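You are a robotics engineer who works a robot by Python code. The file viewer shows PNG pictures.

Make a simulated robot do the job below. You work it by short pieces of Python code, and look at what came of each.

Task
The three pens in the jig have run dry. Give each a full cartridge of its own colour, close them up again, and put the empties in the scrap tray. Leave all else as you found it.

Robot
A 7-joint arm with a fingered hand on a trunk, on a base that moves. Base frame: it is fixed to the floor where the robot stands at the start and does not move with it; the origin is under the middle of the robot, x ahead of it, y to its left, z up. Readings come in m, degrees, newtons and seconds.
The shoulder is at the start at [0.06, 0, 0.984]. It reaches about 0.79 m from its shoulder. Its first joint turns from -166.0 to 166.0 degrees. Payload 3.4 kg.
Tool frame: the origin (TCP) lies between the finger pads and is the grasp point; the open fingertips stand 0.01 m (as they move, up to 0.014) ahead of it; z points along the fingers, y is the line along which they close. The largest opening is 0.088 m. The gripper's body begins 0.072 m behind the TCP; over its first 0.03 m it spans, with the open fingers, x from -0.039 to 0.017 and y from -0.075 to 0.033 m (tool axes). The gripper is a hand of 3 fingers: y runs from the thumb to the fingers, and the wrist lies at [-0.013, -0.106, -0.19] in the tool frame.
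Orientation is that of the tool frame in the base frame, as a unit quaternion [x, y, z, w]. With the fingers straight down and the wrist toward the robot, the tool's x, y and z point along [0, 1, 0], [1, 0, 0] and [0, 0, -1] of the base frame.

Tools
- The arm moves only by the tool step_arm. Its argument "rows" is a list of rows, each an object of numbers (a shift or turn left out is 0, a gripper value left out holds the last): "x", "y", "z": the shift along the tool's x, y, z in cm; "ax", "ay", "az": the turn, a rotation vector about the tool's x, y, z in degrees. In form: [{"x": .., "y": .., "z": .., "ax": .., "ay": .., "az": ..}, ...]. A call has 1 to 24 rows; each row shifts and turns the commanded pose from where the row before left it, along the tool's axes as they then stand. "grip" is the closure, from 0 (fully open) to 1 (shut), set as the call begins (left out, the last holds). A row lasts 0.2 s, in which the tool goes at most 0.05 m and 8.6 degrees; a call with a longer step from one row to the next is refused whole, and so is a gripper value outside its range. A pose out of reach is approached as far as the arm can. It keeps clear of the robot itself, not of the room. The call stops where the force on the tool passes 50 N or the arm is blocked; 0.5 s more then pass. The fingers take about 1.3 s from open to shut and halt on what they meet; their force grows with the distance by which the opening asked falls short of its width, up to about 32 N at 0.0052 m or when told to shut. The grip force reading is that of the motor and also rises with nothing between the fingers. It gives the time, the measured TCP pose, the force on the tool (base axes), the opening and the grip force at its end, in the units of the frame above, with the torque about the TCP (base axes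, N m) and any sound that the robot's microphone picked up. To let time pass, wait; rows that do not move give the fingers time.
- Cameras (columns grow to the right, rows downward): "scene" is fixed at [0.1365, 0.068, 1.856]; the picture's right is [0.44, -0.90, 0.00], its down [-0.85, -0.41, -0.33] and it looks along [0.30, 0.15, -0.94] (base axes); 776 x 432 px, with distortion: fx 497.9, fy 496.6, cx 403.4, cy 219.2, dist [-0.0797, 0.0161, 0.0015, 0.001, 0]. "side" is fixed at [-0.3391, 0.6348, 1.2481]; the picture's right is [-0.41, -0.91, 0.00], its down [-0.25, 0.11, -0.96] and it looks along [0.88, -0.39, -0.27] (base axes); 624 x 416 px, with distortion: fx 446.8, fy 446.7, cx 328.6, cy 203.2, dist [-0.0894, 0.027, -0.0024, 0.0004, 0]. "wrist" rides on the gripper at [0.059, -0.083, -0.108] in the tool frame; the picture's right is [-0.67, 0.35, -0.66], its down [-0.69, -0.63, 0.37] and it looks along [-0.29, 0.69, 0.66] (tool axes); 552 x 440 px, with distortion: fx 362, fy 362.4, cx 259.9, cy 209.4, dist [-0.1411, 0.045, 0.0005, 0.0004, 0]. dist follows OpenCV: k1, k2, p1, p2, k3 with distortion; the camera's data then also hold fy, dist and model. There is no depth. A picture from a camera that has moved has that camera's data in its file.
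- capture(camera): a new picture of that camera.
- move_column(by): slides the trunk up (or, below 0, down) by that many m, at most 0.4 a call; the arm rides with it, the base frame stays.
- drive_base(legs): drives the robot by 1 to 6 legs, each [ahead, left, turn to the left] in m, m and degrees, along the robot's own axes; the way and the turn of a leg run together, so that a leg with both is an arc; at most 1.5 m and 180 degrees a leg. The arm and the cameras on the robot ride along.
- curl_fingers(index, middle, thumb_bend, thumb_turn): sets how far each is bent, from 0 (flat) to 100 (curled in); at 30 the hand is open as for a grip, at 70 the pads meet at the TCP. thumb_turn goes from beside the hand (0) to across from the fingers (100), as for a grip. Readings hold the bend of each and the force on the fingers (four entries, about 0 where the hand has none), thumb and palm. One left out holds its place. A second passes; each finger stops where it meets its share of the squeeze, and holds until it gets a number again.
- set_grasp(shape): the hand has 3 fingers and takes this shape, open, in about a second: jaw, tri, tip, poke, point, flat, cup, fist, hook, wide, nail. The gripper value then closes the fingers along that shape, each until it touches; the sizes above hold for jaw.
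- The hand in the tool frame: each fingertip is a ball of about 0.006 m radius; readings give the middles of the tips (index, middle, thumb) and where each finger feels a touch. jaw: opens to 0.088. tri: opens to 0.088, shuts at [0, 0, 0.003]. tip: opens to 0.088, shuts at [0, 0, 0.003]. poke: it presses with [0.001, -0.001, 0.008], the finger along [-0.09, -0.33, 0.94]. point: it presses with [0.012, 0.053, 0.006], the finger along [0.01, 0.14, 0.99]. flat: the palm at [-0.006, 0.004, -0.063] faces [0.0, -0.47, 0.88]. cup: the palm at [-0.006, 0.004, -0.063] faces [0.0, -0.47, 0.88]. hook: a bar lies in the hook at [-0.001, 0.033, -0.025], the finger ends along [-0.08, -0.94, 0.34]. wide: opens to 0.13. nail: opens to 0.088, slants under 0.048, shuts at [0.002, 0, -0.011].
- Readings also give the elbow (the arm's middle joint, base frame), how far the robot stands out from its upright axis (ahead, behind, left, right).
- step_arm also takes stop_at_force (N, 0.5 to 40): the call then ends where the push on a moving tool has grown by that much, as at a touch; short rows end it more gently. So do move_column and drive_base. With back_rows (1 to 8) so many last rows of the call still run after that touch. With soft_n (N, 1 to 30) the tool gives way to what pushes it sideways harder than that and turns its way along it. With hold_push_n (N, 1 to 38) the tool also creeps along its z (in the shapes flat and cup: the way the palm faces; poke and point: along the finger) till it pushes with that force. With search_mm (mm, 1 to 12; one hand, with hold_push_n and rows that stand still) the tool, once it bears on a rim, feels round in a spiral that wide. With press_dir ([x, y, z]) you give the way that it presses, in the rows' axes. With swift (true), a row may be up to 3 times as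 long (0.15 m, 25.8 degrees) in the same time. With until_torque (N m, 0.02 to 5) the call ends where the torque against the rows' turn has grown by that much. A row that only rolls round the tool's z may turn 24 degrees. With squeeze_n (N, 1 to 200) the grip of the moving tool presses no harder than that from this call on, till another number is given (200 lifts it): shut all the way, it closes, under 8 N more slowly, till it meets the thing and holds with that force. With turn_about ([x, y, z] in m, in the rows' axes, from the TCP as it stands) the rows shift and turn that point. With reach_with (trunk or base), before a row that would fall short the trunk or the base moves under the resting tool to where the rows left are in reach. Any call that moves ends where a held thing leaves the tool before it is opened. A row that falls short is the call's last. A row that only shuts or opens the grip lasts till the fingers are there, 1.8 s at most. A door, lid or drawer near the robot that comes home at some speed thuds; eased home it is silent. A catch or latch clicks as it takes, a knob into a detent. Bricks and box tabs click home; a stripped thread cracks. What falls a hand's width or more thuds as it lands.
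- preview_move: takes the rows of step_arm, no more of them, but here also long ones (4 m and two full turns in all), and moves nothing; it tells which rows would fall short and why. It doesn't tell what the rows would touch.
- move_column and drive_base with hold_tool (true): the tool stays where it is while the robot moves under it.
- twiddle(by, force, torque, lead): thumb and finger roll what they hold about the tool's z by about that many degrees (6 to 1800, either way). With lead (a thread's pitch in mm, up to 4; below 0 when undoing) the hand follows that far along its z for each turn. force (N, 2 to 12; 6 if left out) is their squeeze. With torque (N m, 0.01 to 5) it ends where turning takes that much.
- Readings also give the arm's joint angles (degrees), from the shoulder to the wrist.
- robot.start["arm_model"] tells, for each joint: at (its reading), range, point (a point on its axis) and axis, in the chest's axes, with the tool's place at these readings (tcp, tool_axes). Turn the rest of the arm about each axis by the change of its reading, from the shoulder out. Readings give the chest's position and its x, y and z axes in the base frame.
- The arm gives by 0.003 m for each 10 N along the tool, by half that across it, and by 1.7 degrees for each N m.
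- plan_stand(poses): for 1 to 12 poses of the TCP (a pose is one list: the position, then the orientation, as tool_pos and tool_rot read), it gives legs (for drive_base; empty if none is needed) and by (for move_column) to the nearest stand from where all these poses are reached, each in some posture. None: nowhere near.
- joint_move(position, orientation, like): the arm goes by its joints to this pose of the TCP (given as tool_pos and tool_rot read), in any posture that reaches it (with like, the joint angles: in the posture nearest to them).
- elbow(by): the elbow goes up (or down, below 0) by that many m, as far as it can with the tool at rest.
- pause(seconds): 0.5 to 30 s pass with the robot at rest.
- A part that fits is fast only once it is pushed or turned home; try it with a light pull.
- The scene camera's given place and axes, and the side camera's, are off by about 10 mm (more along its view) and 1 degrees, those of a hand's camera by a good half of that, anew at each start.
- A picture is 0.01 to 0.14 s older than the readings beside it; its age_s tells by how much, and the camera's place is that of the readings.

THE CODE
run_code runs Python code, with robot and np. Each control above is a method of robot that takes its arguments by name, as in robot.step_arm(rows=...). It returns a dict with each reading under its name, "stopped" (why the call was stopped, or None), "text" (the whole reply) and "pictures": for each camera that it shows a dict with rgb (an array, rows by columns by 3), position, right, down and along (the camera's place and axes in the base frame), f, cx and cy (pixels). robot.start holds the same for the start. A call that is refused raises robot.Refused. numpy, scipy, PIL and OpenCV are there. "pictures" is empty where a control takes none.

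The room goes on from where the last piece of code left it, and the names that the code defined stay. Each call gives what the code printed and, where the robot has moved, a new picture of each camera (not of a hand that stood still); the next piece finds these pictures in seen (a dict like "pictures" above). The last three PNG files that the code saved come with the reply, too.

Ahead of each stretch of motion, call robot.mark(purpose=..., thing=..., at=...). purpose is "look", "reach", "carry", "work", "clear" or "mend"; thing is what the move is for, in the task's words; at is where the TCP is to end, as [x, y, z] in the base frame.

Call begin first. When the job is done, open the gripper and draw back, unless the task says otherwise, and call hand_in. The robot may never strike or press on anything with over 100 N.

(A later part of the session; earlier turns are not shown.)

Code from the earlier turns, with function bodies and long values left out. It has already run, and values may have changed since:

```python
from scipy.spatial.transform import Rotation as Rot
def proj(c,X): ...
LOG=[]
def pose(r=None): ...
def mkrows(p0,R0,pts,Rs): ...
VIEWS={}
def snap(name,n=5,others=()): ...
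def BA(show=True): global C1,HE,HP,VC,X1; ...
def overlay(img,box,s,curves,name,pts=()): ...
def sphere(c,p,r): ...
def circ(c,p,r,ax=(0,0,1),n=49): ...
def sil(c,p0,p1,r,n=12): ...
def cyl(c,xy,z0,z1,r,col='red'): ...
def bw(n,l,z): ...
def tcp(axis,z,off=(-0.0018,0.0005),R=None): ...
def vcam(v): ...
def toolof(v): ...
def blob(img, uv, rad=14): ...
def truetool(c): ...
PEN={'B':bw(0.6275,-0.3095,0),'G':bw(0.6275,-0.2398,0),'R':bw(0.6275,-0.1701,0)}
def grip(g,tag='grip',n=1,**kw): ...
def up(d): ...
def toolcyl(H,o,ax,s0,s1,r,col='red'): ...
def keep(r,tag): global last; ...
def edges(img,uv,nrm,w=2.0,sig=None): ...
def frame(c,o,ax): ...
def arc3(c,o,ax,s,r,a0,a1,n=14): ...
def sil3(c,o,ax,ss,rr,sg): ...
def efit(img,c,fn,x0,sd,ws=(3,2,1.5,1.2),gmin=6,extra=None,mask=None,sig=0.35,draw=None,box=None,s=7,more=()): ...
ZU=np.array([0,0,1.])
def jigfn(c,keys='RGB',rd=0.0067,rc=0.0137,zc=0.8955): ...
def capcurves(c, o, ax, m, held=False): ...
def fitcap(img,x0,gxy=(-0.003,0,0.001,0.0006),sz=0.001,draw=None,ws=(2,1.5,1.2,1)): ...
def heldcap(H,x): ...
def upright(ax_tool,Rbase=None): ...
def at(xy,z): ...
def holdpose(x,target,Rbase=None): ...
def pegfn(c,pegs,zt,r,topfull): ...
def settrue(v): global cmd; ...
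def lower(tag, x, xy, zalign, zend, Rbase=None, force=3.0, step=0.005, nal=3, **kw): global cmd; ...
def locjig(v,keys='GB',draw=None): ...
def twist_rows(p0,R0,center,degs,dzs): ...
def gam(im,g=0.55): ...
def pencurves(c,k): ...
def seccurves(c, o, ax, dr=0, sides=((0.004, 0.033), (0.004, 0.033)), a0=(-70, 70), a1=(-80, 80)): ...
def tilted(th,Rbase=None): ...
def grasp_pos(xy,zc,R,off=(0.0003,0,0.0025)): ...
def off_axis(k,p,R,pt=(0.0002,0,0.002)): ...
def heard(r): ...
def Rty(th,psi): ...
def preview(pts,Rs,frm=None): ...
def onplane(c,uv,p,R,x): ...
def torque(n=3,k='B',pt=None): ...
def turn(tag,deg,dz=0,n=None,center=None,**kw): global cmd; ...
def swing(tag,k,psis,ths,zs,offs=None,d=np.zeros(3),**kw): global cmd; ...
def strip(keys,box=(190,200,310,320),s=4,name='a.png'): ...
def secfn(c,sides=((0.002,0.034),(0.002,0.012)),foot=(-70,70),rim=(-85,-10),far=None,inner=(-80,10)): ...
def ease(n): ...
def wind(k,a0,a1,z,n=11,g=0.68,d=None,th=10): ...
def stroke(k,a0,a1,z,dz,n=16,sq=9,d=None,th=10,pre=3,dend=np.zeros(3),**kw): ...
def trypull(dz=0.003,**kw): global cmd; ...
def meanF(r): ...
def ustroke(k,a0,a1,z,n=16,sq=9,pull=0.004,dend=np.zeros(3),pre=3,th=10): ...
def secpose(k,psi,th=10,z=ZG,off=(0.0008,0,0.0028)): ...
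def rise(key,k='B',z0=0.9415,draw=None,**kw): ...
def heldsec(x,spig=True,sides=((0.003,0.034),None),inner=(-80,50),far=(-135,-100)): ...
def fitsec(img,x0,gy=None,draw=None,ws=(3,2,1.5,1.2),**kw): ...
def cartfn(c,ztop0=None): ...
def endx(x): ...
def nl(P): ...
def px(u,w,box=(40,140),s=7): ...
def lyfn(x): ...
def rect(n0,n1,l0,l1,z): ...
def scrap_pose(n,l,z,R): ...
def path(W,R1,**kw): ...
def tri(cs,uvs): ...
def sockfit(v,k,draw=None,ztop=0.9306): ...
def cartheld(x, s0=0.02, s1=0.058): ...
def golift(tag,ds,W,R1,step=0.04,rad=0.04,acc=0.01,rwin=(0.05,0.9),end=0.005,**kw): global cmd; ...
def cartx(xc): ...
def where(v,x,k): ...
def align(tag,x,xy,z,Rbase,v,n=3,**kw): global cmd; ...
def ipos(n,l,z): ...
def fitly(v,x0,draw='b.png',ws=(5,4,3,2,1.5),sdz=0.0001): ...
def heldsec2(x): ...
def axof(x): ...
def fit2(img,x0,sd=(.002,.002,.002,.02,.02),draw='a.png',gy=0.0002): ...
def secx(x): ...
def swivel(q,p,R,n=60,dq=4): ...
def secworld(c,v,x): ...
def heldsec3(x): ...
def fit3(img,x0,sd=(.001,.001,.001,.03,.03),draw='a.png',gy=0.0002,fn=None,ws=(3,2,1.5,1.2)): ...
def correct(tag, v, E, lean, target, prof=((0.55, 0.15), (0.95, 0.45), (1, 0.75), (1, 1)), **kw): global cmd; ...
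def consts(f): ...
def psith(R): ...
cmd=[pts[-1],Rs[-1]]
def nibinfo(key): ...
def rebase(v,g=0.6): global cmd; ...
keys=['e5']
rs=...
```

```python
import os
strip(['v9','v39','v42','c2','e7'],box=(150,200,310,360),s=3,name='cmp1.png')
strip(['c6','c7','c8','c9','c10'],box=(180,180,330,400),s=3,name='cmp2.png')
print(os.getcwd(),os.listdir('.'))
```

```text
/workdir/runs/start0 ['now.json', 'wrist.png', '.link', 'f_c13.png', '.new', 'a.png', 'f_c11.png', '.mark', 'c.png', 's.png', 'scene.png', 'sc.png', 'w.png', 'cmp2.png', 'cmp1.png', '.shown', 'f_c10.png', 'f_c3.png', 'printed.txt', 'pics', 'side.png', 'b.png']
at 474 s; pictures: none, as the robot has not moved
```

View /workdir/runs/start0/cmp1.png

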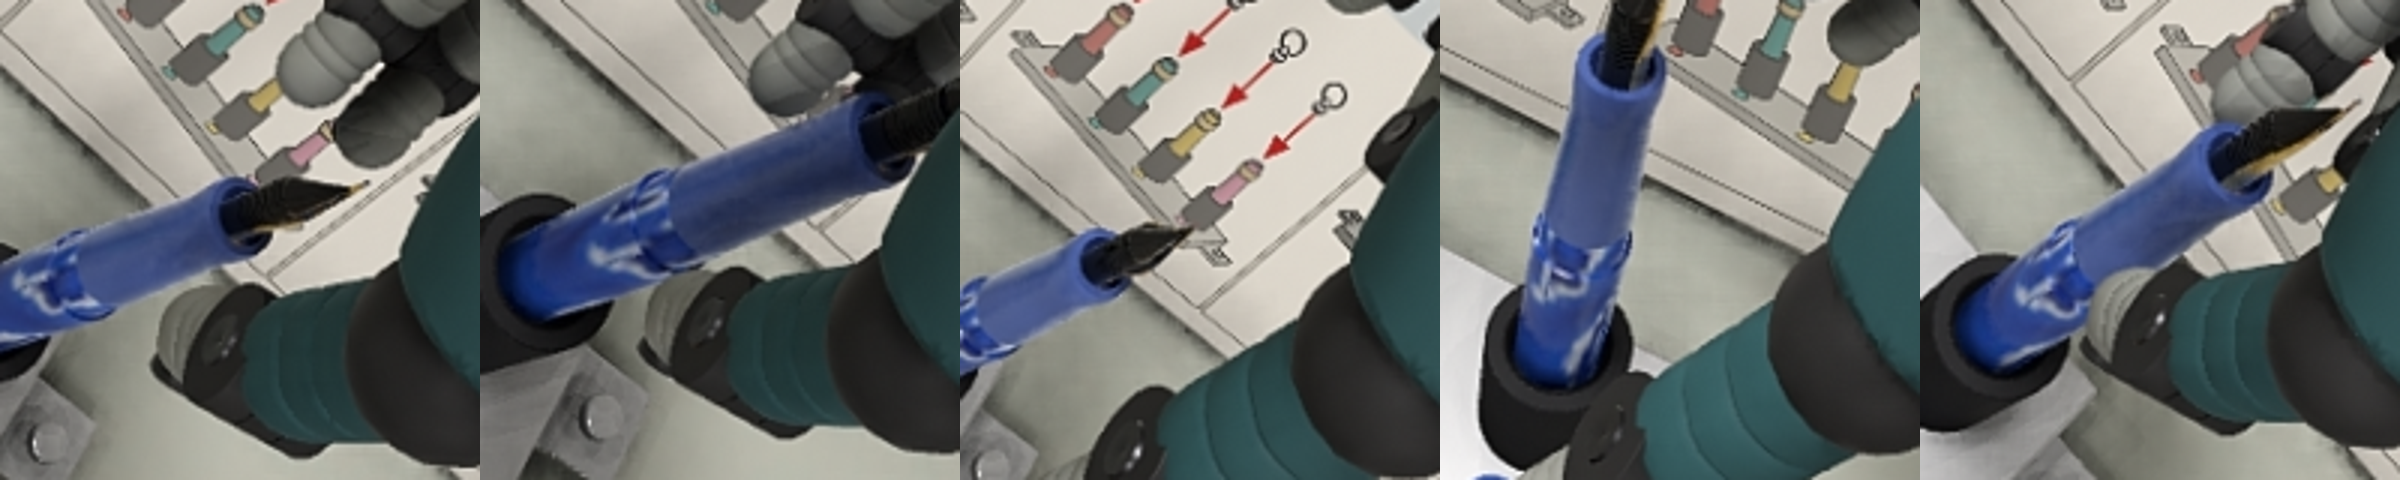

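View /workdir/runs/start0/cmp2.png

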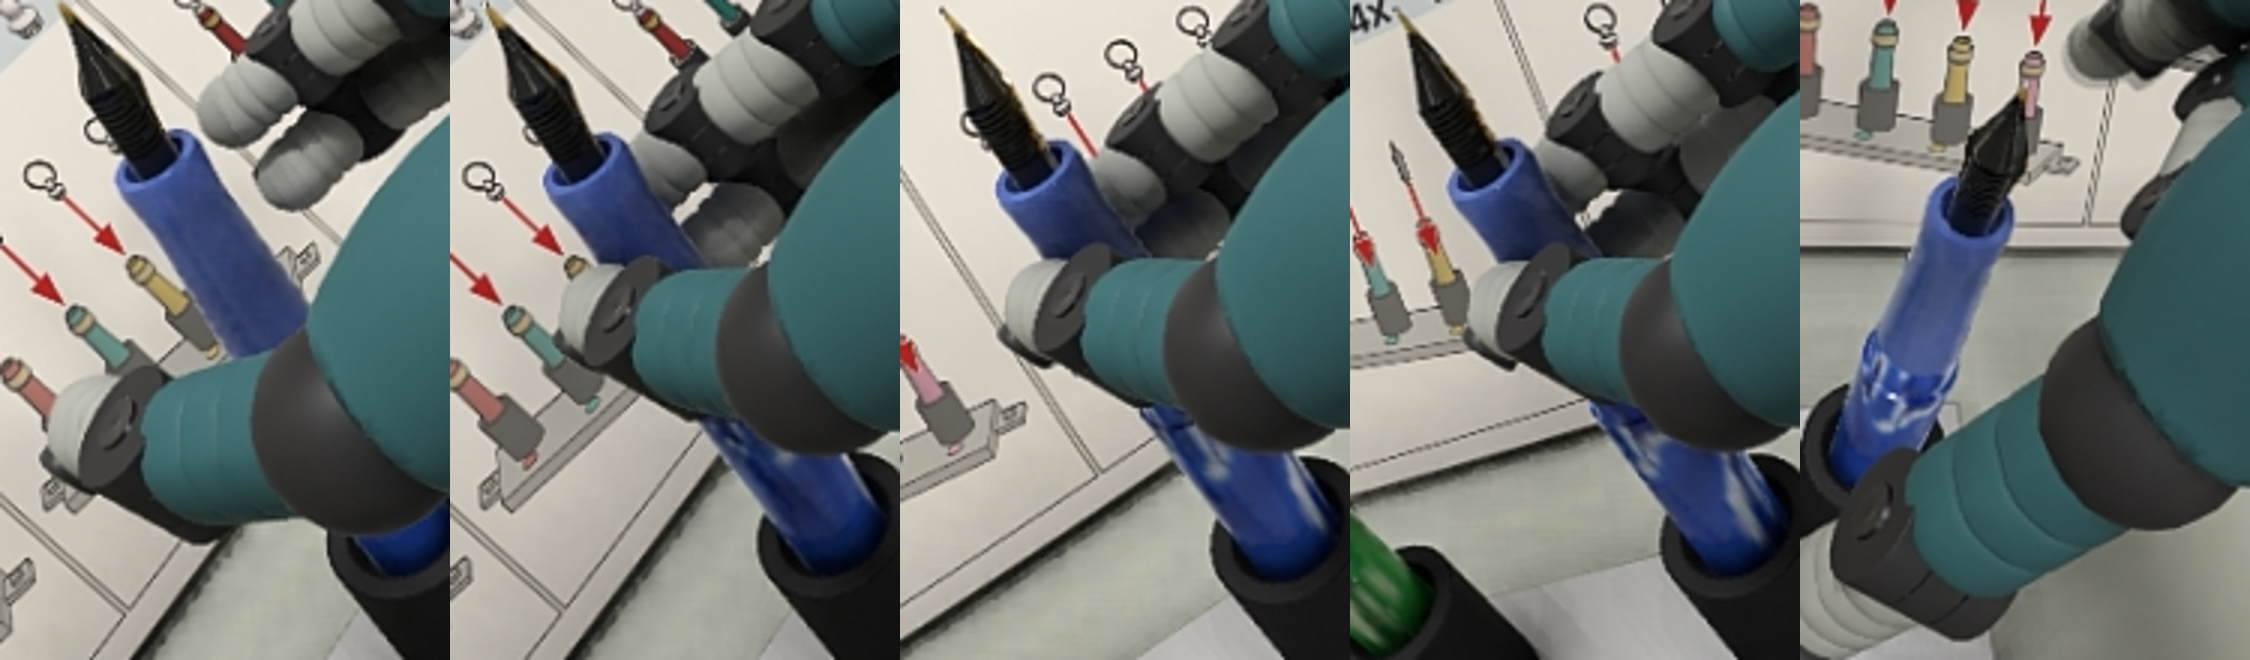

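```python
rebase(VIEWS['e7'],0.3)
z=0.9658
robot.mark(purpose='work',thing='blue pen section',at=list(secpose('B',-55,10,z)[0]))
r=stroke('B',15,-55,z,-0.0004,n=12,sq=11,pre=5,until_torque=0.05)
print(r['text'][:400])
v=snap('e8');locjig(v);print(psith(pose(r)[1]))
strip(['e7','e8'],box=(150,210,310,350),s=5)
```

```text
stroke | t 478.1 pos [0.693, -0.0975, 0.9675] F [-1.9, -0.6, 0.4] M [-0.02, -0.01, 0.0] gap 0.0067 gf 10.9 stop None []
   err [ 1.   1.8 -0.5] [ 0.3 -0.4 -0. ] q [-29.8, 33.3, -55.4, 83.6, 31.1, 39.3, 11.4] tips [[0.0005, 0.0089, 0.003], [-0.0004, -0.0088, 0.002]] ff [9.3, 0.1, 0.1, 0.1, 11.1, 0.1]
clock: 478.1
tool_pos: [0.693, -0.0975, 0.9675]
tool_rot: [0.891, 0.446, 0.082, -0.04]
wrist_force: [-1.9, -0.6, 0.4]
moment: [-0.02, -0.01, 0.0]
finger_gap: 0.0067
grasp_force: 10.9
shape: tip
bend: [67.0, 100.0, 68.0, 100.0]
finger forces: [9.3, 0.1, 0.1, 0.1, 11.1, 0.1]
fingertips: [[0.0005, 0.0089, 0.003], [-0.0071, -0.0029, -0.05], [-0.0004, -0.0088, 0.002]]
touch: [[0.0008, 0.0064, 0.0031], 
loc [0.29 0.66 0.46 0.02 0.03] (96, 96, 0.09) true [ 0.6918 -0.0987  0.9686] true-cmd [-0.18  0.63  0.59] [ 0.21 -0.27 -0.01]
(np.float64(-55.028232948507124), np.float64(10.463012321696663))
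at 478 s; pictures: scene, wrist, side, a.png
```

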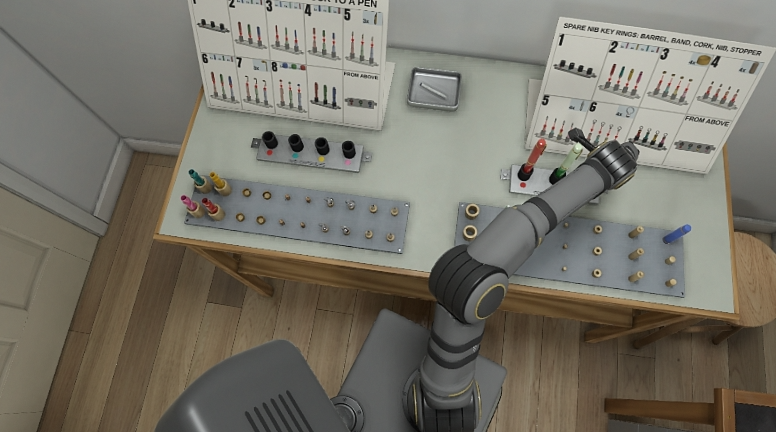

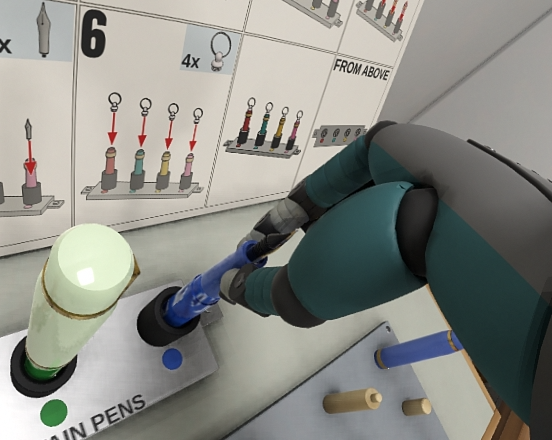

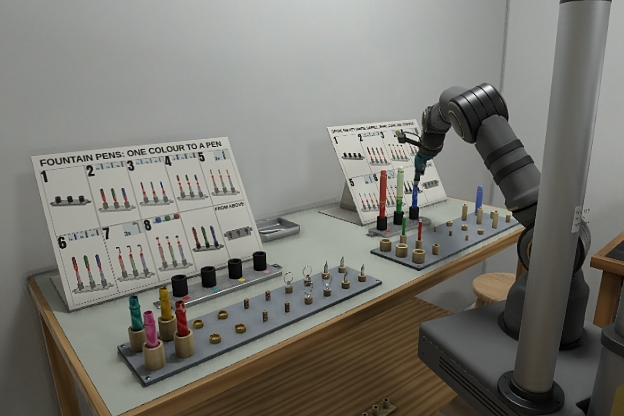

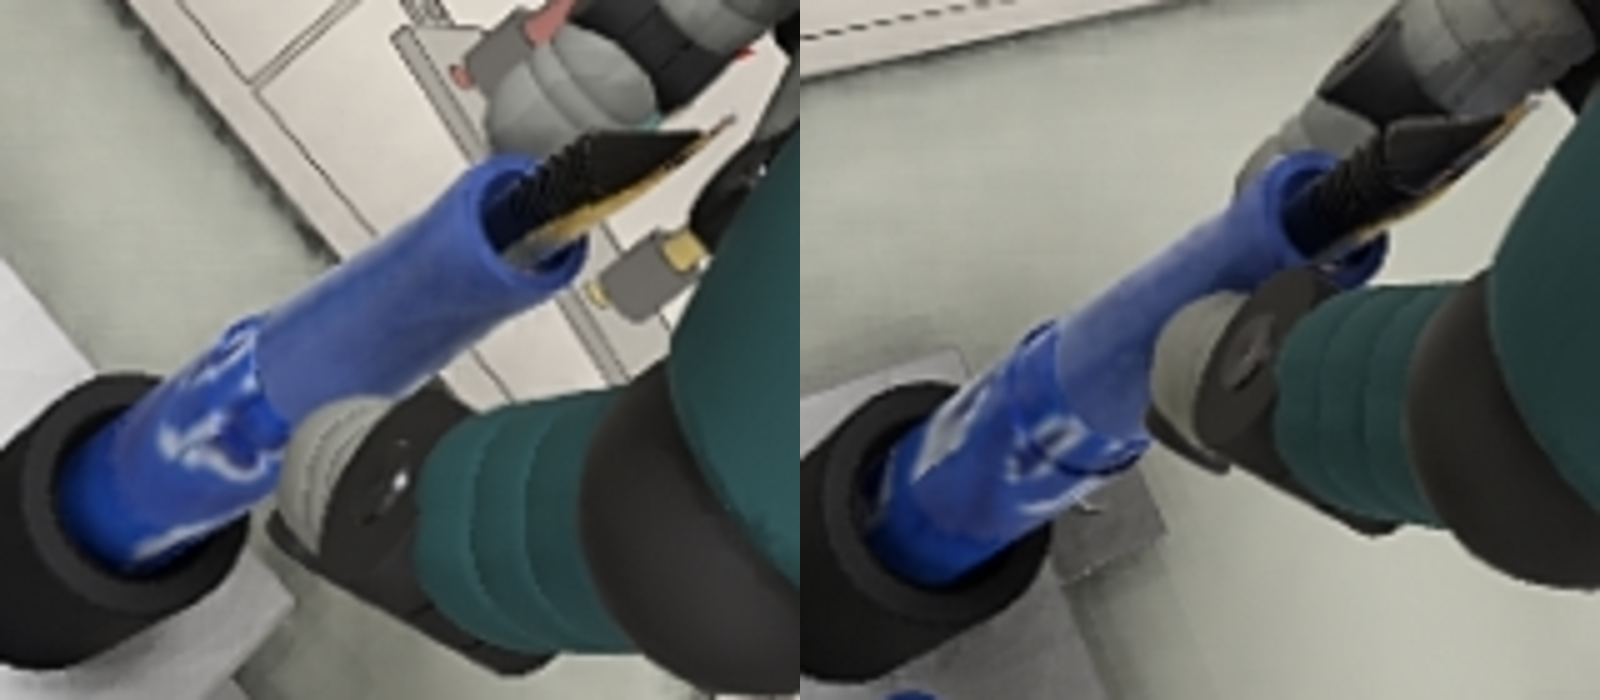

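```python
z=0.9654
robot.mark(purpose='work',thing='blue pen section',at=list(secpose('B',-115,10,z)[0]))
r=stroke('B',-55,-115,z,-0.0003,n=11,sq=11,pre=0,until_torque=0.04)
v=snap('e9');locjig(v);print(psith(pose(r)[1]),r['touch'])
strip(['e8','e9'],box=(150,210,310,350),s=5)
```

```text
stroke | t 480.7 pos [0.6914, -0.0952, 0.9673] F [-3.9, 1.2, -0.4] M [-0.03, 0.03, 0.01] gap 0.0064 gf 11.2 stop None []
   err [-0.1  3.  -0.4] [-0.1 -0.1 -0.3] q [-31.2, 62.1, -76.8, 53.0, 25.8, 79.7, 81.3] tips [[0.0012, 0.0109, 0.0025], [0.0019, -0.0092, 0.0027]] ff [10.0, 0.0, 0.1, 0.1, 10.2, 0.0]
loc [-0.22  1.29 -0.02  0.05  0.06] (59, 96, 0.1) true [ 0.6911 -0.097   0.9682] true-cmd [-0.39  1.19  0.51] [-0.12 -0.13 -0.29]
(np.float64(-115.34347154054021), np.float64(10.122180993642997)) [[0.0005, 0.0069, 0.0037], None, [0.0019, -0.0055, 0.0034]]
at 481 s; pictures: scene, wrist, side, a.png
```

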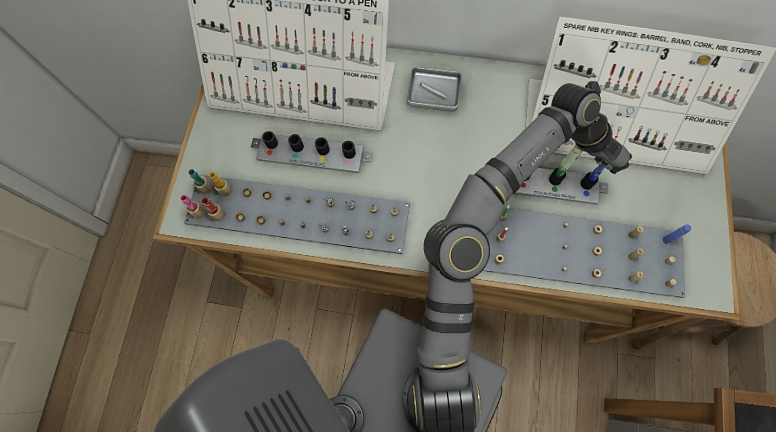

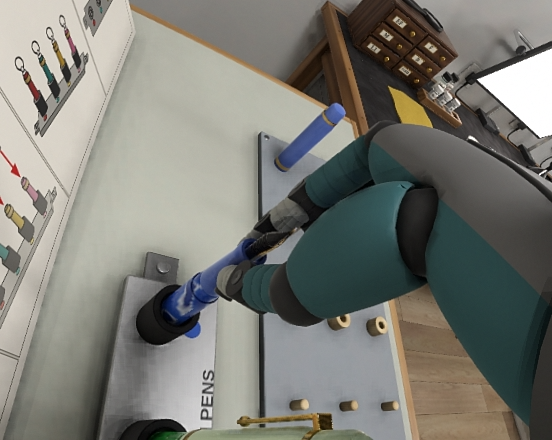

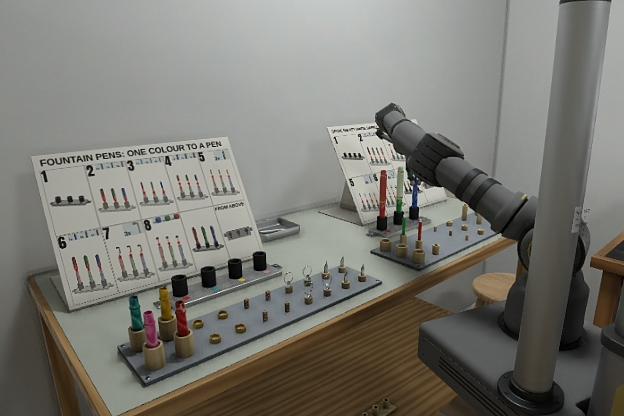

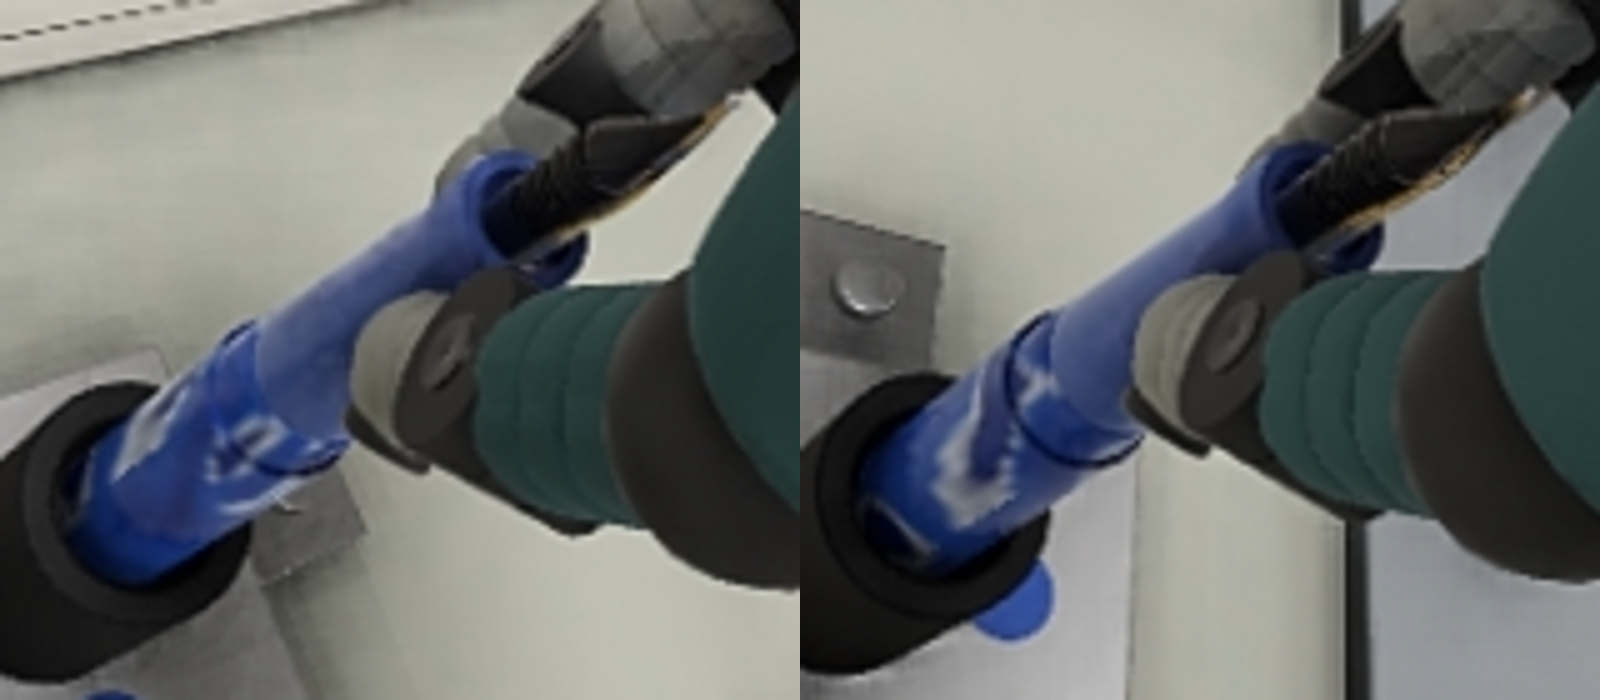

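```python
z=0.9657
robot.mark(purpose='work',thing='blue pen section',at=list(secpose('B',15,10,z)[0]))
r=wind('B',-115,15,z)
v=snap('e10');locjig(v);rebase(v,0.5);x=rise('e10','B',0.9412)
robot.mark(purpose='work',thing='blue pen section',at=list(secpose('B',-115,10,z)[0]))
r=stroke('B',15,-115,z,-0.0005,n=19,sq=11,pre=5,until_torque=0.04,dend=np.array([0,-0.0006,0]))
v=snap('e11');locjig(v);print(psith(pose(r)[1]),r['touch'])
strip(['e10','e11'],box=(150,210,310,350),s=5)
```

```text
wind | t 485.0 pos [0.6942, -0.0981, 0.9669] F [0.2, 0.2, -0.7] M [0.02, -0.01, 0.0] gap 0.0254 gf 0.1 stop None []
   err [ 0.7  1.3 -1.4] [ 0.2  0.2 -0. ] q [12.4, 48.1, -21.7, 46.5, 53.4, 78.7, -62.4] tips [[-0.0002, 0.0202, 0.0048], [0.0002, -0.0208, 0.0031]] ff [0.0, 0.0, 0.1, 0.0, 0.0, 0.0]
loc [-0.05  1.79 -0.17  0.01 -0.  ] (96, 96, 0.09) true [ 0.6937 -0.0997  0.9686] true-cmd [ 0.22 -0.34  0.31] [0.35 0.36 0.15]
e10 [-0.42 -0.58  0.55] -0.01 [0.2  0.07 0.28] (53, 54, 0.17)
stroke | t 486.9 pos [0.696, -0.0995, 0.9679] F [0.4, -1.4, 0.9] M [0.02, -0.01, -0.01] gap 0.0039 gf 11.0 stop stopped in row 8: the torque grew by the amount asked; the commanded pose is now the measured one []
   err [ 4.5 -0.7  0.1] [ -0.1  -0.2 124.8] q [10.4, 44.0, -22.3, 53.9, 52.6, 72.9, -60.6] tips [[0.0012, 0.0081, 0.0038], [0.0003, -0.0095, 0.0037]] ff [11.5, 0.0, 0.1, 0.0, 10.8, 0.0]
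loc [ 0.48  2.3  -0.33  0.02 -0.01] (96, 96, 0.06) true [ 0.6941 -0.1001  0.9682] true-cmd [-1.89 -0.6   0.29] [-0.1  -0.06  0.1 ]
(np.float64(9.800060263953473), np.float64(9.99575661880577)) [[0.0013, 0.0051, 0.0044], None, [0.0013, -0.0063, 0.003]]
at 487 s; pictures: scene, wrist, side, a.png
```

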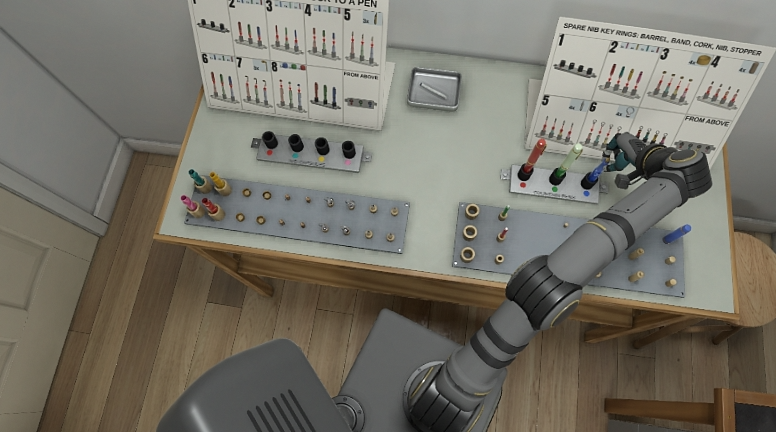

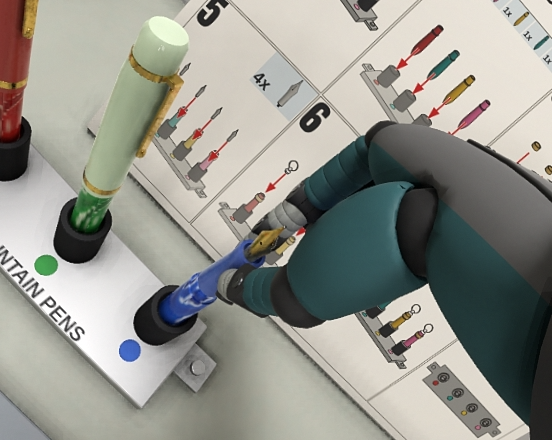

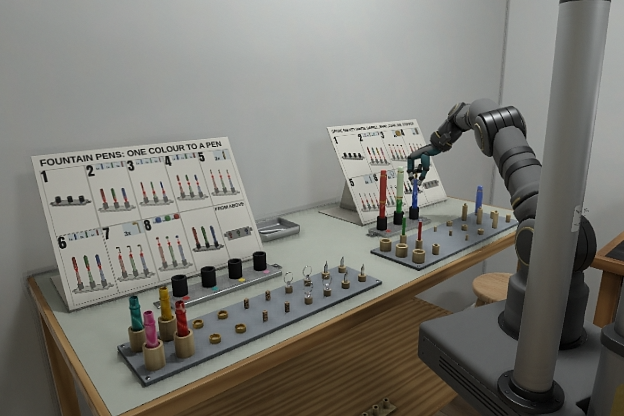

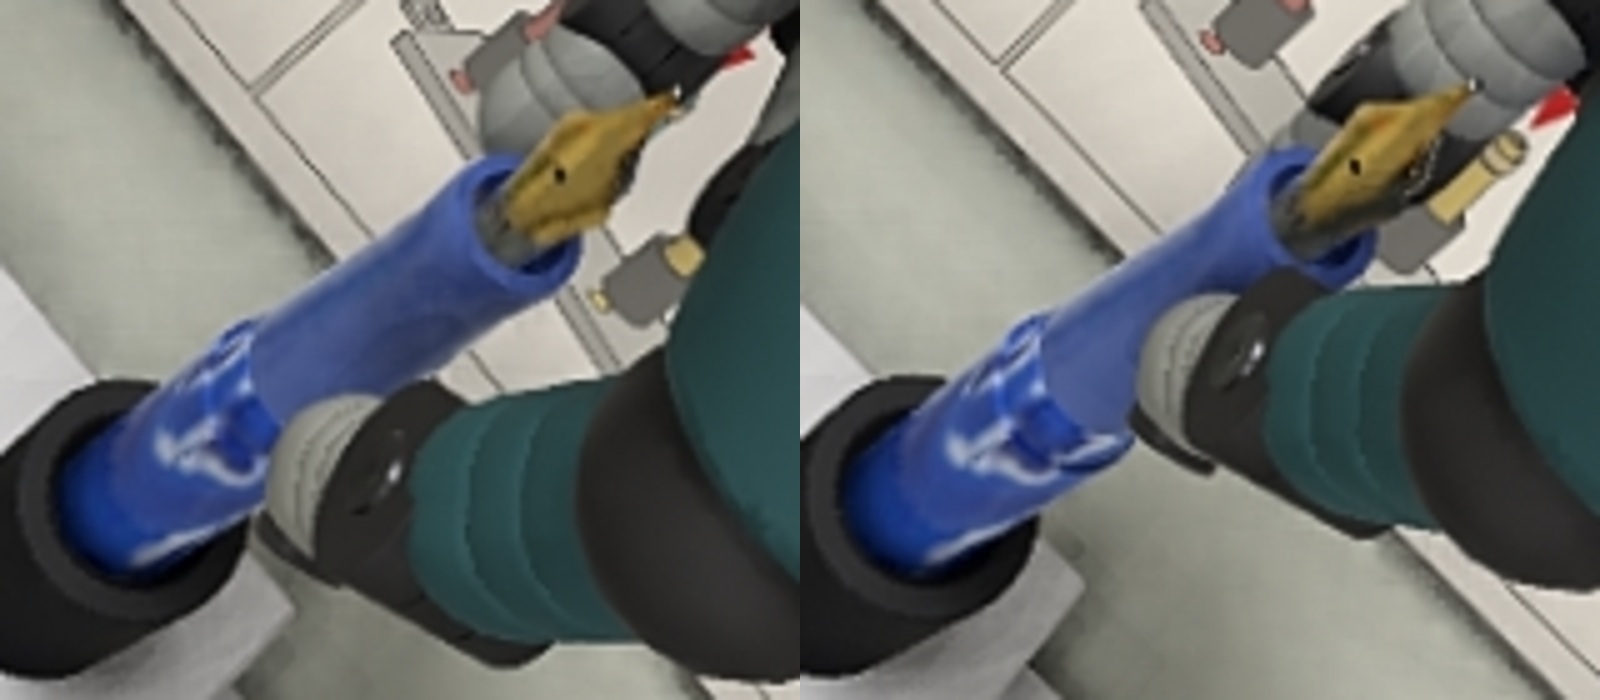

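```python
rebase(VIEWS['e11'],1.0)
z=0.9655
robot.mark(purpose='work',thing='blue pen section',at=list(secpose('B',-45,10,z)[0]))
ps,th=psith(cmd[1]);print(ps,th,(cmd[0]-secpose('B',ps,10,z)[0])*1000)
r=stroke('B',ps,-45,z,-0.0003,n=9,sq=11,pre=0,until_torque=0.07)
v=snap('e12');locjig(v);print(psith(pose(r)[1]),r['touch'])
strip(['e11','e12'],box=(150,210,310,350),s=5)
```

```text
9.897682209226723 9.881605473556101 [ 0.7299 -0.9523  0.0722]
stroke | t 489.2 pos [0.6934, -0.0984, 0.9681] F [0.1, -2.5, 0.4] M [0.0, 0.0, 0.01] gap 0.0041 gf 11.1 stop None []
   err [1.2 1.1 0.3] [ 0.3 -0.3  0.3] q [-20.0, 29.4, -44.2, 83.4, 33.1, 38.5, -2.6] tips [[0.001, 0.0096, 0.0039], [-0.0011, -0.0099, 0.0024]] ff [12.0, 0.0, 0.0, 0.0, 12.2, 0.0]
loc [ 0.42  1.16 -1.02  0.01  0.01] (96, 96, 0.09) true [ 0.6921 -0.0996  0.9683] true-cmd [-0.07 -0.19  0.49] [ 0.3  -0.3   0.27]
(np.float64(-44.724782211696976), np.float64(10.447704089842512)) [[0.0016, 0.006, 0.0036], None, [0.0, -0.0064, 0.0029]]
at 489 s; pictures: scene, wrist, side, a.png
```

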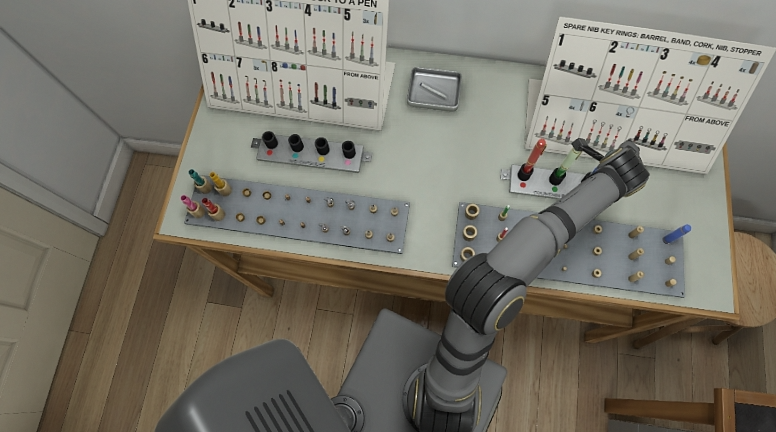

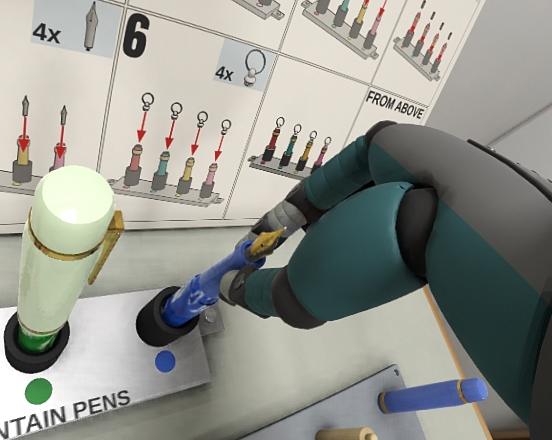

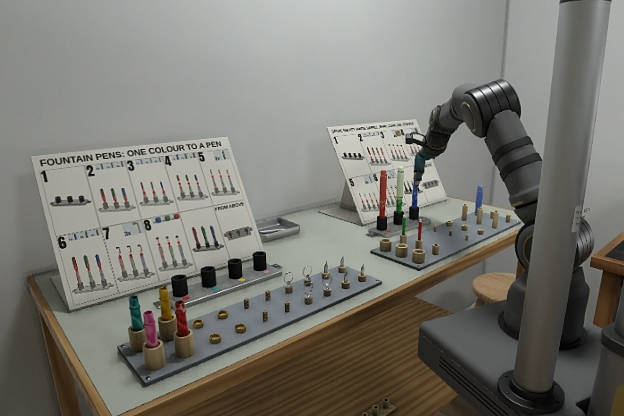

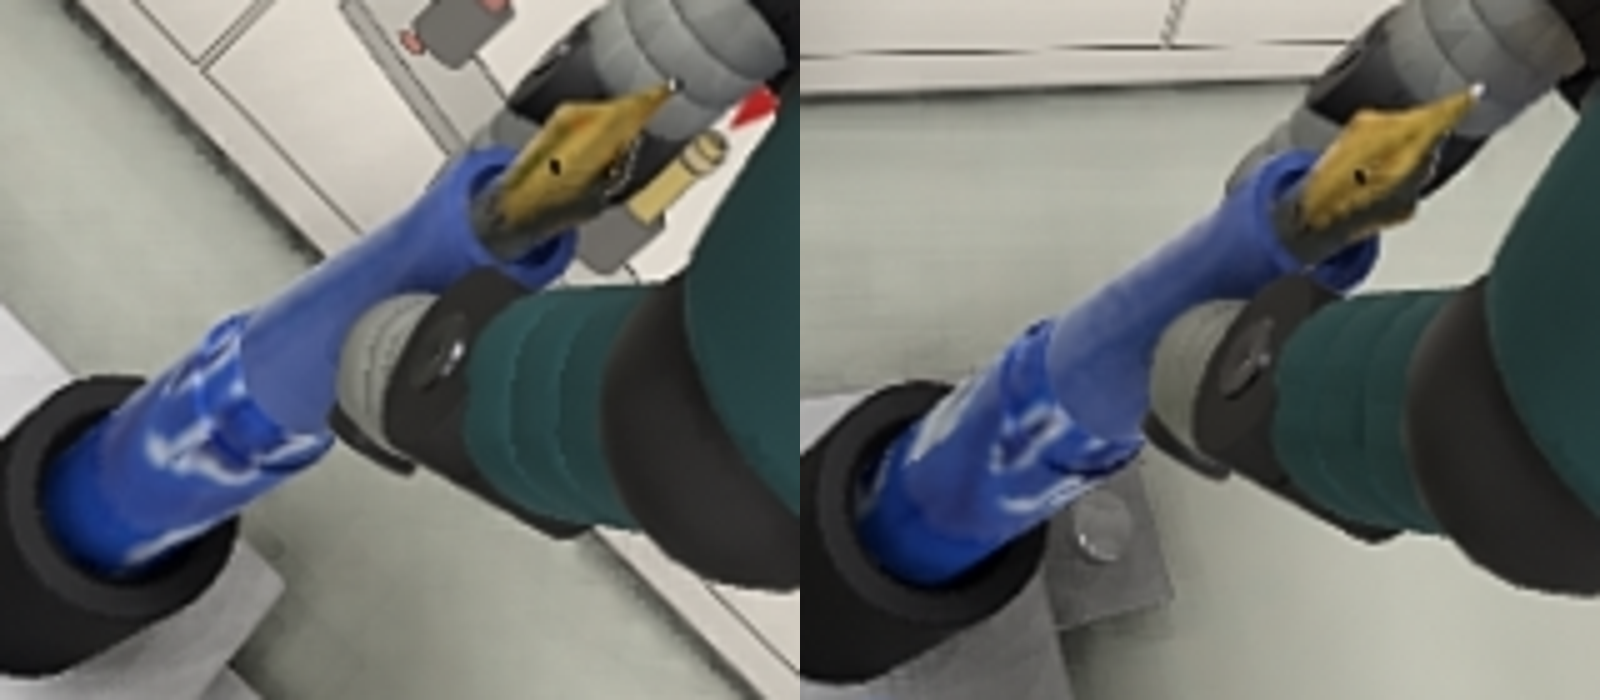

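```python
import cv2
from scipy.optimize import least_squares
from scipy.ndimage import map_coordinates, gaussian_filter
def surfpts(c,k,zs,rfun,angs):
    b=at(PEN[k],0);d=c['t'][:2]-b[:2];a0=np.arctan2(d[1],d[0])
    return np.array([[b[0]+rfun(z)*np.cos(a0+a),b[1]+rfun(z)*np.sin(a0+a),z] for z in zs for a in angs])
def samp(img,uv):
    g=gaussian_filter(img.astype(float),(0.6,0.6,0))
    return np.stack([map_coordinates(g[...,i],[uv[:,1],uv[:,0]],order=3) for i in range(3)],1)
def regz(ref,key,P,dz0=0):
    a=VIEWS[ref];b=VIEWS[key]
    I0=samp(a['img'],proj(a['true'],P));gb=gaussian_filter(b['img'].astype(float),(0.6,0.6,0))
    d=a['true']['t']-P.mean(0);s=np.cross(d,ZU);s/=np.linalg.norm(s)
    def f(x):
        uv=proj(b['true'],P+ZU*x[0]/1000+s*x[1]/1000)
        I=np.stack([map_coordinates(gb[...,i],[uv[:,1],uv[:,0]],order=1) for i in range(3)],1)
        return (I*x[2]-I0).ravel()
    r=least_squares(f,[dz0,0,1],diff_step=None,x_scale=[1,1,0.1],loss='soft_l1',f_scale=8,jac='3-point');return r.x,np.sqrt(np.mean(r.fun**2))
c=VIEWS['e7']['true']
Pb=surfpts(c,'B',np.linspace(0.915,0.932,25),lambda z:0.0074,np.radians(np.linspace(-60,20,25)))
Pr=surfpts(c,'B',[0.9768],lambda z:0,[0])
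bb=at(PEN['B'],0);d=c['t'][:2]-bb[:2];a0=np.arctan2(d[1],d[0])
Pr=np.array([[bb[0]+r_*np.cos(a0+a),bb[1]+r_*np.sin(a0+a),0.9768] for r_ in np.linspace(0.0042,0.008,12) for a in np.radians(np.linspace(-100,80,50))])
for k,z0 in [('d4',4),('d6',3.8),('d7',2.7),('e0',2.4),('e1',2.2),('e2',1.7),('e3',1.3),('e4',1),('e5',0.6),('e6',0.2),('e7',0),('e10',0),('e11',0)]:
    xb,eb=regz('e7',k,Pb);xr,er=regz('e7',k,Pr,z0)
    print(k,xb.round(2),round(eb,1),xr.round(2),round(er,1),'rel',round(xr[0]-xb[0],2))
```

```text
d4 [0.15 0.14 1.01] 2.9 [3.65 0.26 1.01] 16.4 rel 3.5
d6 [0.23 0.08 0.99] 3.0 [3.63 0.11 0.99] 15.3 rel 3.4
d7 [-0.02  0.09  1.01] 2.9 [2.18 0.14 0.99] 15.2 rel 2.2
e0 [-0.02  0.1   1.03] 2.9 [2.01 0.17 1.02] 15.0 rel 2.03
e1 [0.24 0.07 0.99] 2.5 [2.33 0.12 1.02] 11.9 rel 2.08
e2 [0.2  0.17 1.01] 2.8 [1.43 0.31 1.01] 8.7 rel 1.23
e3 [0.11 0.06 1.  ] 2.9 [1.25 0.04 0.99] 8.2 rel 1.14
e4 [0.42 0.11 0.97] 2.8 [1.45 0.2  0.97] 11.0 rel 1.04
e5 [0.26 0.12 1.02] 2.9 [0.25 0.18 1.01] 11.3 rel -0.01
e6 [0.1  0.11 1.04] 2.2 [0.35 0.14 1.04] 7.2 rel 0.24
e7 [ 0.01 -0.    1.  ] 1.5 [-0.01  0.    1.  ] 1.5 rel -0.02
e10 [ 0.15 -0.03  1.02] 2.7 [ 0.19 -0.14  1.02] 7.5 rel 0.04
e11 [0.07 0.15 0.99] 3.4 [-0.22  0.65  1.06] 29.7 rel -0.28
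at 489 s; pictures: none, as the robot has not moved
```

```python
z=0.9652
robot.mark(purpose='work',thing='blue pen section',at=list(secpose('B',-115,10,z)[0]))
r=stroke('B',-45,-115,z,-0.0004,n=12,sq=11,pre=0,until_torque=0.06,dend=np.array([0.0003,-0.0004,0]))
v=snap('e13');locjig(v);print(psith(pose(r)[1]),r['touch'])
strip(['e12','e13'],box=(150,210,310,350),s=5)
```

```text
stroke | t 492.0 pos [0.6903, -0.0976, 0.9665] F [-9.9, -2.4, 0.3] M [-0.03, 0.01, 0.02] gap 0.0022 gf 10.5 stop None []
   err [-1.5  1.  -0.9] [ 0.1 -0.   0. ] q [-31.0, 60.7, -74.3, 53.8, 23.3, 78.9, 81.5] tips [[0.001, 0.0074, 0.0035], [-0.0034, -0.006, 0.0011]] ff [10.1, 0.1, 0.0, 0.0, 11.0, 0.0]
loc [0.36 1.83 0.37 0.03 0.05] (59, 96, 0.08) true [ 0.6886 -0.0985  0.9679] true-cmd [-3.23  0.1   0.49] [0.05 0.1  0.16]
(np.float64(-114.982135711852), np.float64(9.996286194187665)) [[0.002, 0.0043, 0.0035], None, [0.0003, -0.0051, 0.0023]]
at 492 s; pictures: scene, wrist, side, a.png
```

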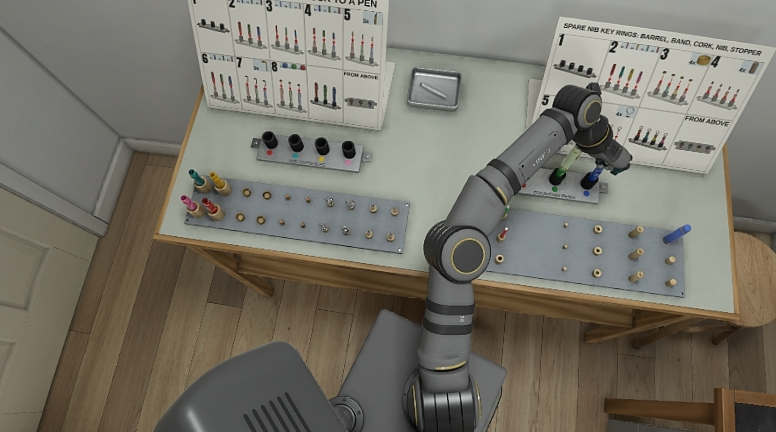

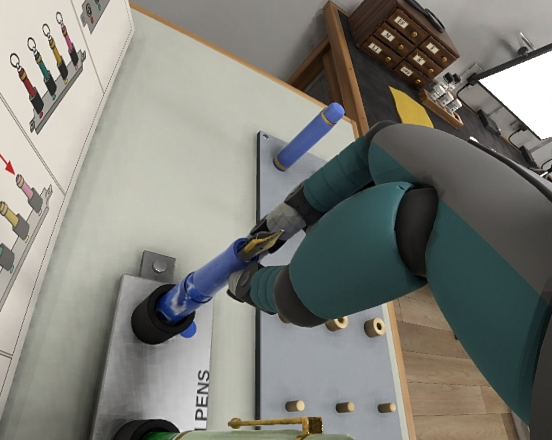

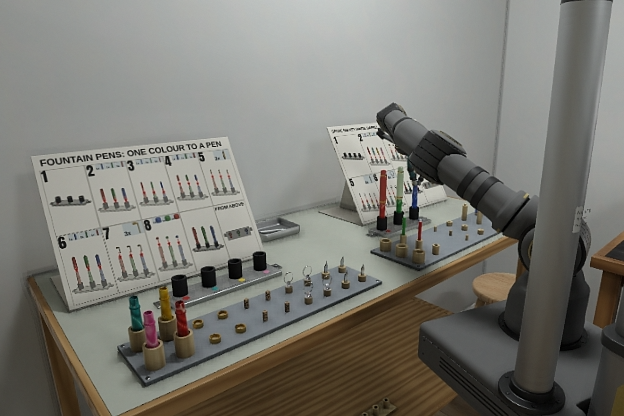

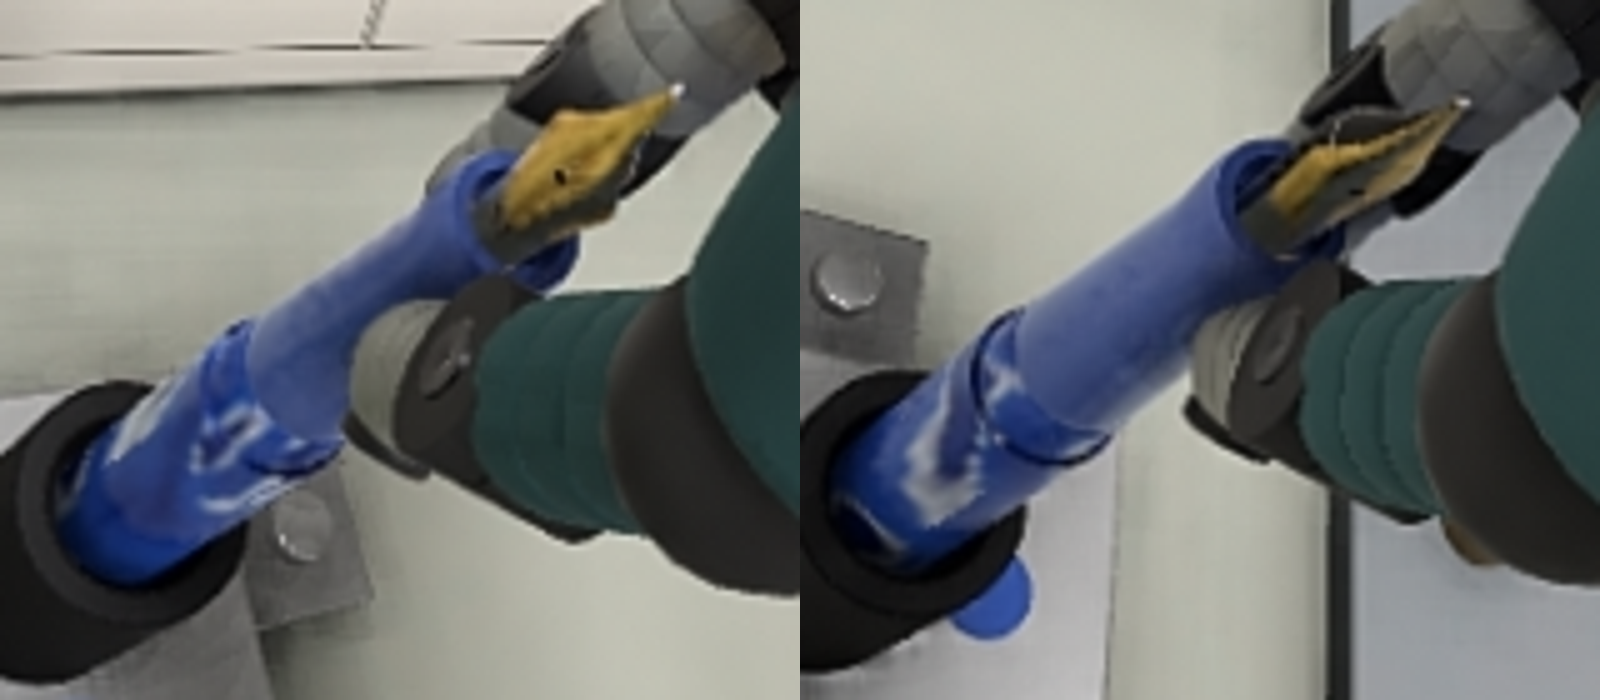

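```python
for k in ['c6','c7','c8','c9']:
    p,R=truetool(VIEWS[k]['true']);a=R.T@ZU;o=R.T@(at(PEN['B'],0.959)-p);g=o-a*o[0]/a[0];print(k,(g*1000).round(2),p[2].round(4))
def arcmove(tag,k,ps1,th1,z1,off1,n,pre=2,offprof=None,d=np.zeros(3),lag=(0,0),**kw):
    # swing about the pen from the present commanded pose to (ps1,th1), with the pen's point at height z1 lying at off1 in the tool
    global cmd
    p0,R0=cmd;ps0,th0=psith(R0);Qe=Rot.from_matrix(R0@Rty(th0,ps0).T).as_rotvec()
    z0=(p0+R0@np.array([0.0008,0,0.0028]))[2];off0=R0.T@(at(PEN[k],z0)-p0)
    u=np.r_[np.zeros(pre),ease(n)];pts=[];Rs=[]
    for f in u:
        R=Rot.from_rotvec(Qe*(1-f)).as_matrix()@Rty(th0+(th1-th0)*f,ps0+(ps1-ps0)*f)
        g=f if offprof is None else offprof(f)
        pts.append(at(PEN[k],z0+(z1-z0)*f)-R@(off0+(np.array(off1)-off0)*g)+d*f);Rs.append(R)
    if kw.pop('dry',False): return pts,Rs
    r=keep(robot.step_arm(rows=mkrows(p0,R0,pts,Rs),**kw),tag);cmd=[pts[-1],Rs[-1]]
    if r['stopped']: cmd=list(pose(r))
    print('   q',r['joint angles'],r['finger forces']);return r
pts,Rs=arcmove('x','B',-30,75,0.959,(0,-0.0005,0.023),16,offprof=lambda f:f**2,dry=True)
print(max(np.degrees(Rot.from_matrix(Rs[i+1]@Rs[i].T).magnitude()) for i in range(len(Rs)-1)));preview(pts,Rs)
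robot.mark(purpose='reach',thing='blue pen section',at=list(pts[-1]))
r=arcmove('level','B',-30,75,0.959,(0,-0.0005,0.023),16,offprof=lambda f:f**2,grip=0.55)
v=snap('e14');locjig(v)
```

```text
c6 [ 0.    0.07 -2.74] 0.9597
c7 [ 0.   -0.31  0.75] 0.9591
c8 [ 0.   -0.74  0.41] 0.9597
c9 [0.   0.28 1.04] 0.9606
7.0853501677893105
every row is in reach
fingertips at the last pose, as now bent (base frame): [[0.697, -0.115, 0.965], [0.678, -0.166, 0.971], [0.684, -0.117, 0.961]]
level | t 498.1 pos [0.689, -0.1186, 0.9643] F [-0.1, 0.5, 0.1] M [-0.02, 0.02, -0.02] gap 0.0398 gf 0.0 stop None []
   q [38.7, 45.8, 5.6, 76.9, 84.2, 68.8, -39.7] [0.0, 0.0, 0.0, 0.1, 0.1, 0.1]
loc [ 2.23  0.94 -0.62  0.06  0.  ] (61, 96, 0.07) true [ 0.6878 -0.1198  0.9657] true-cmd [-0.94  0.07  0.72] [-0.06 -0.1   0.11]
at 498 s; pictures: scene, wrist, side
```

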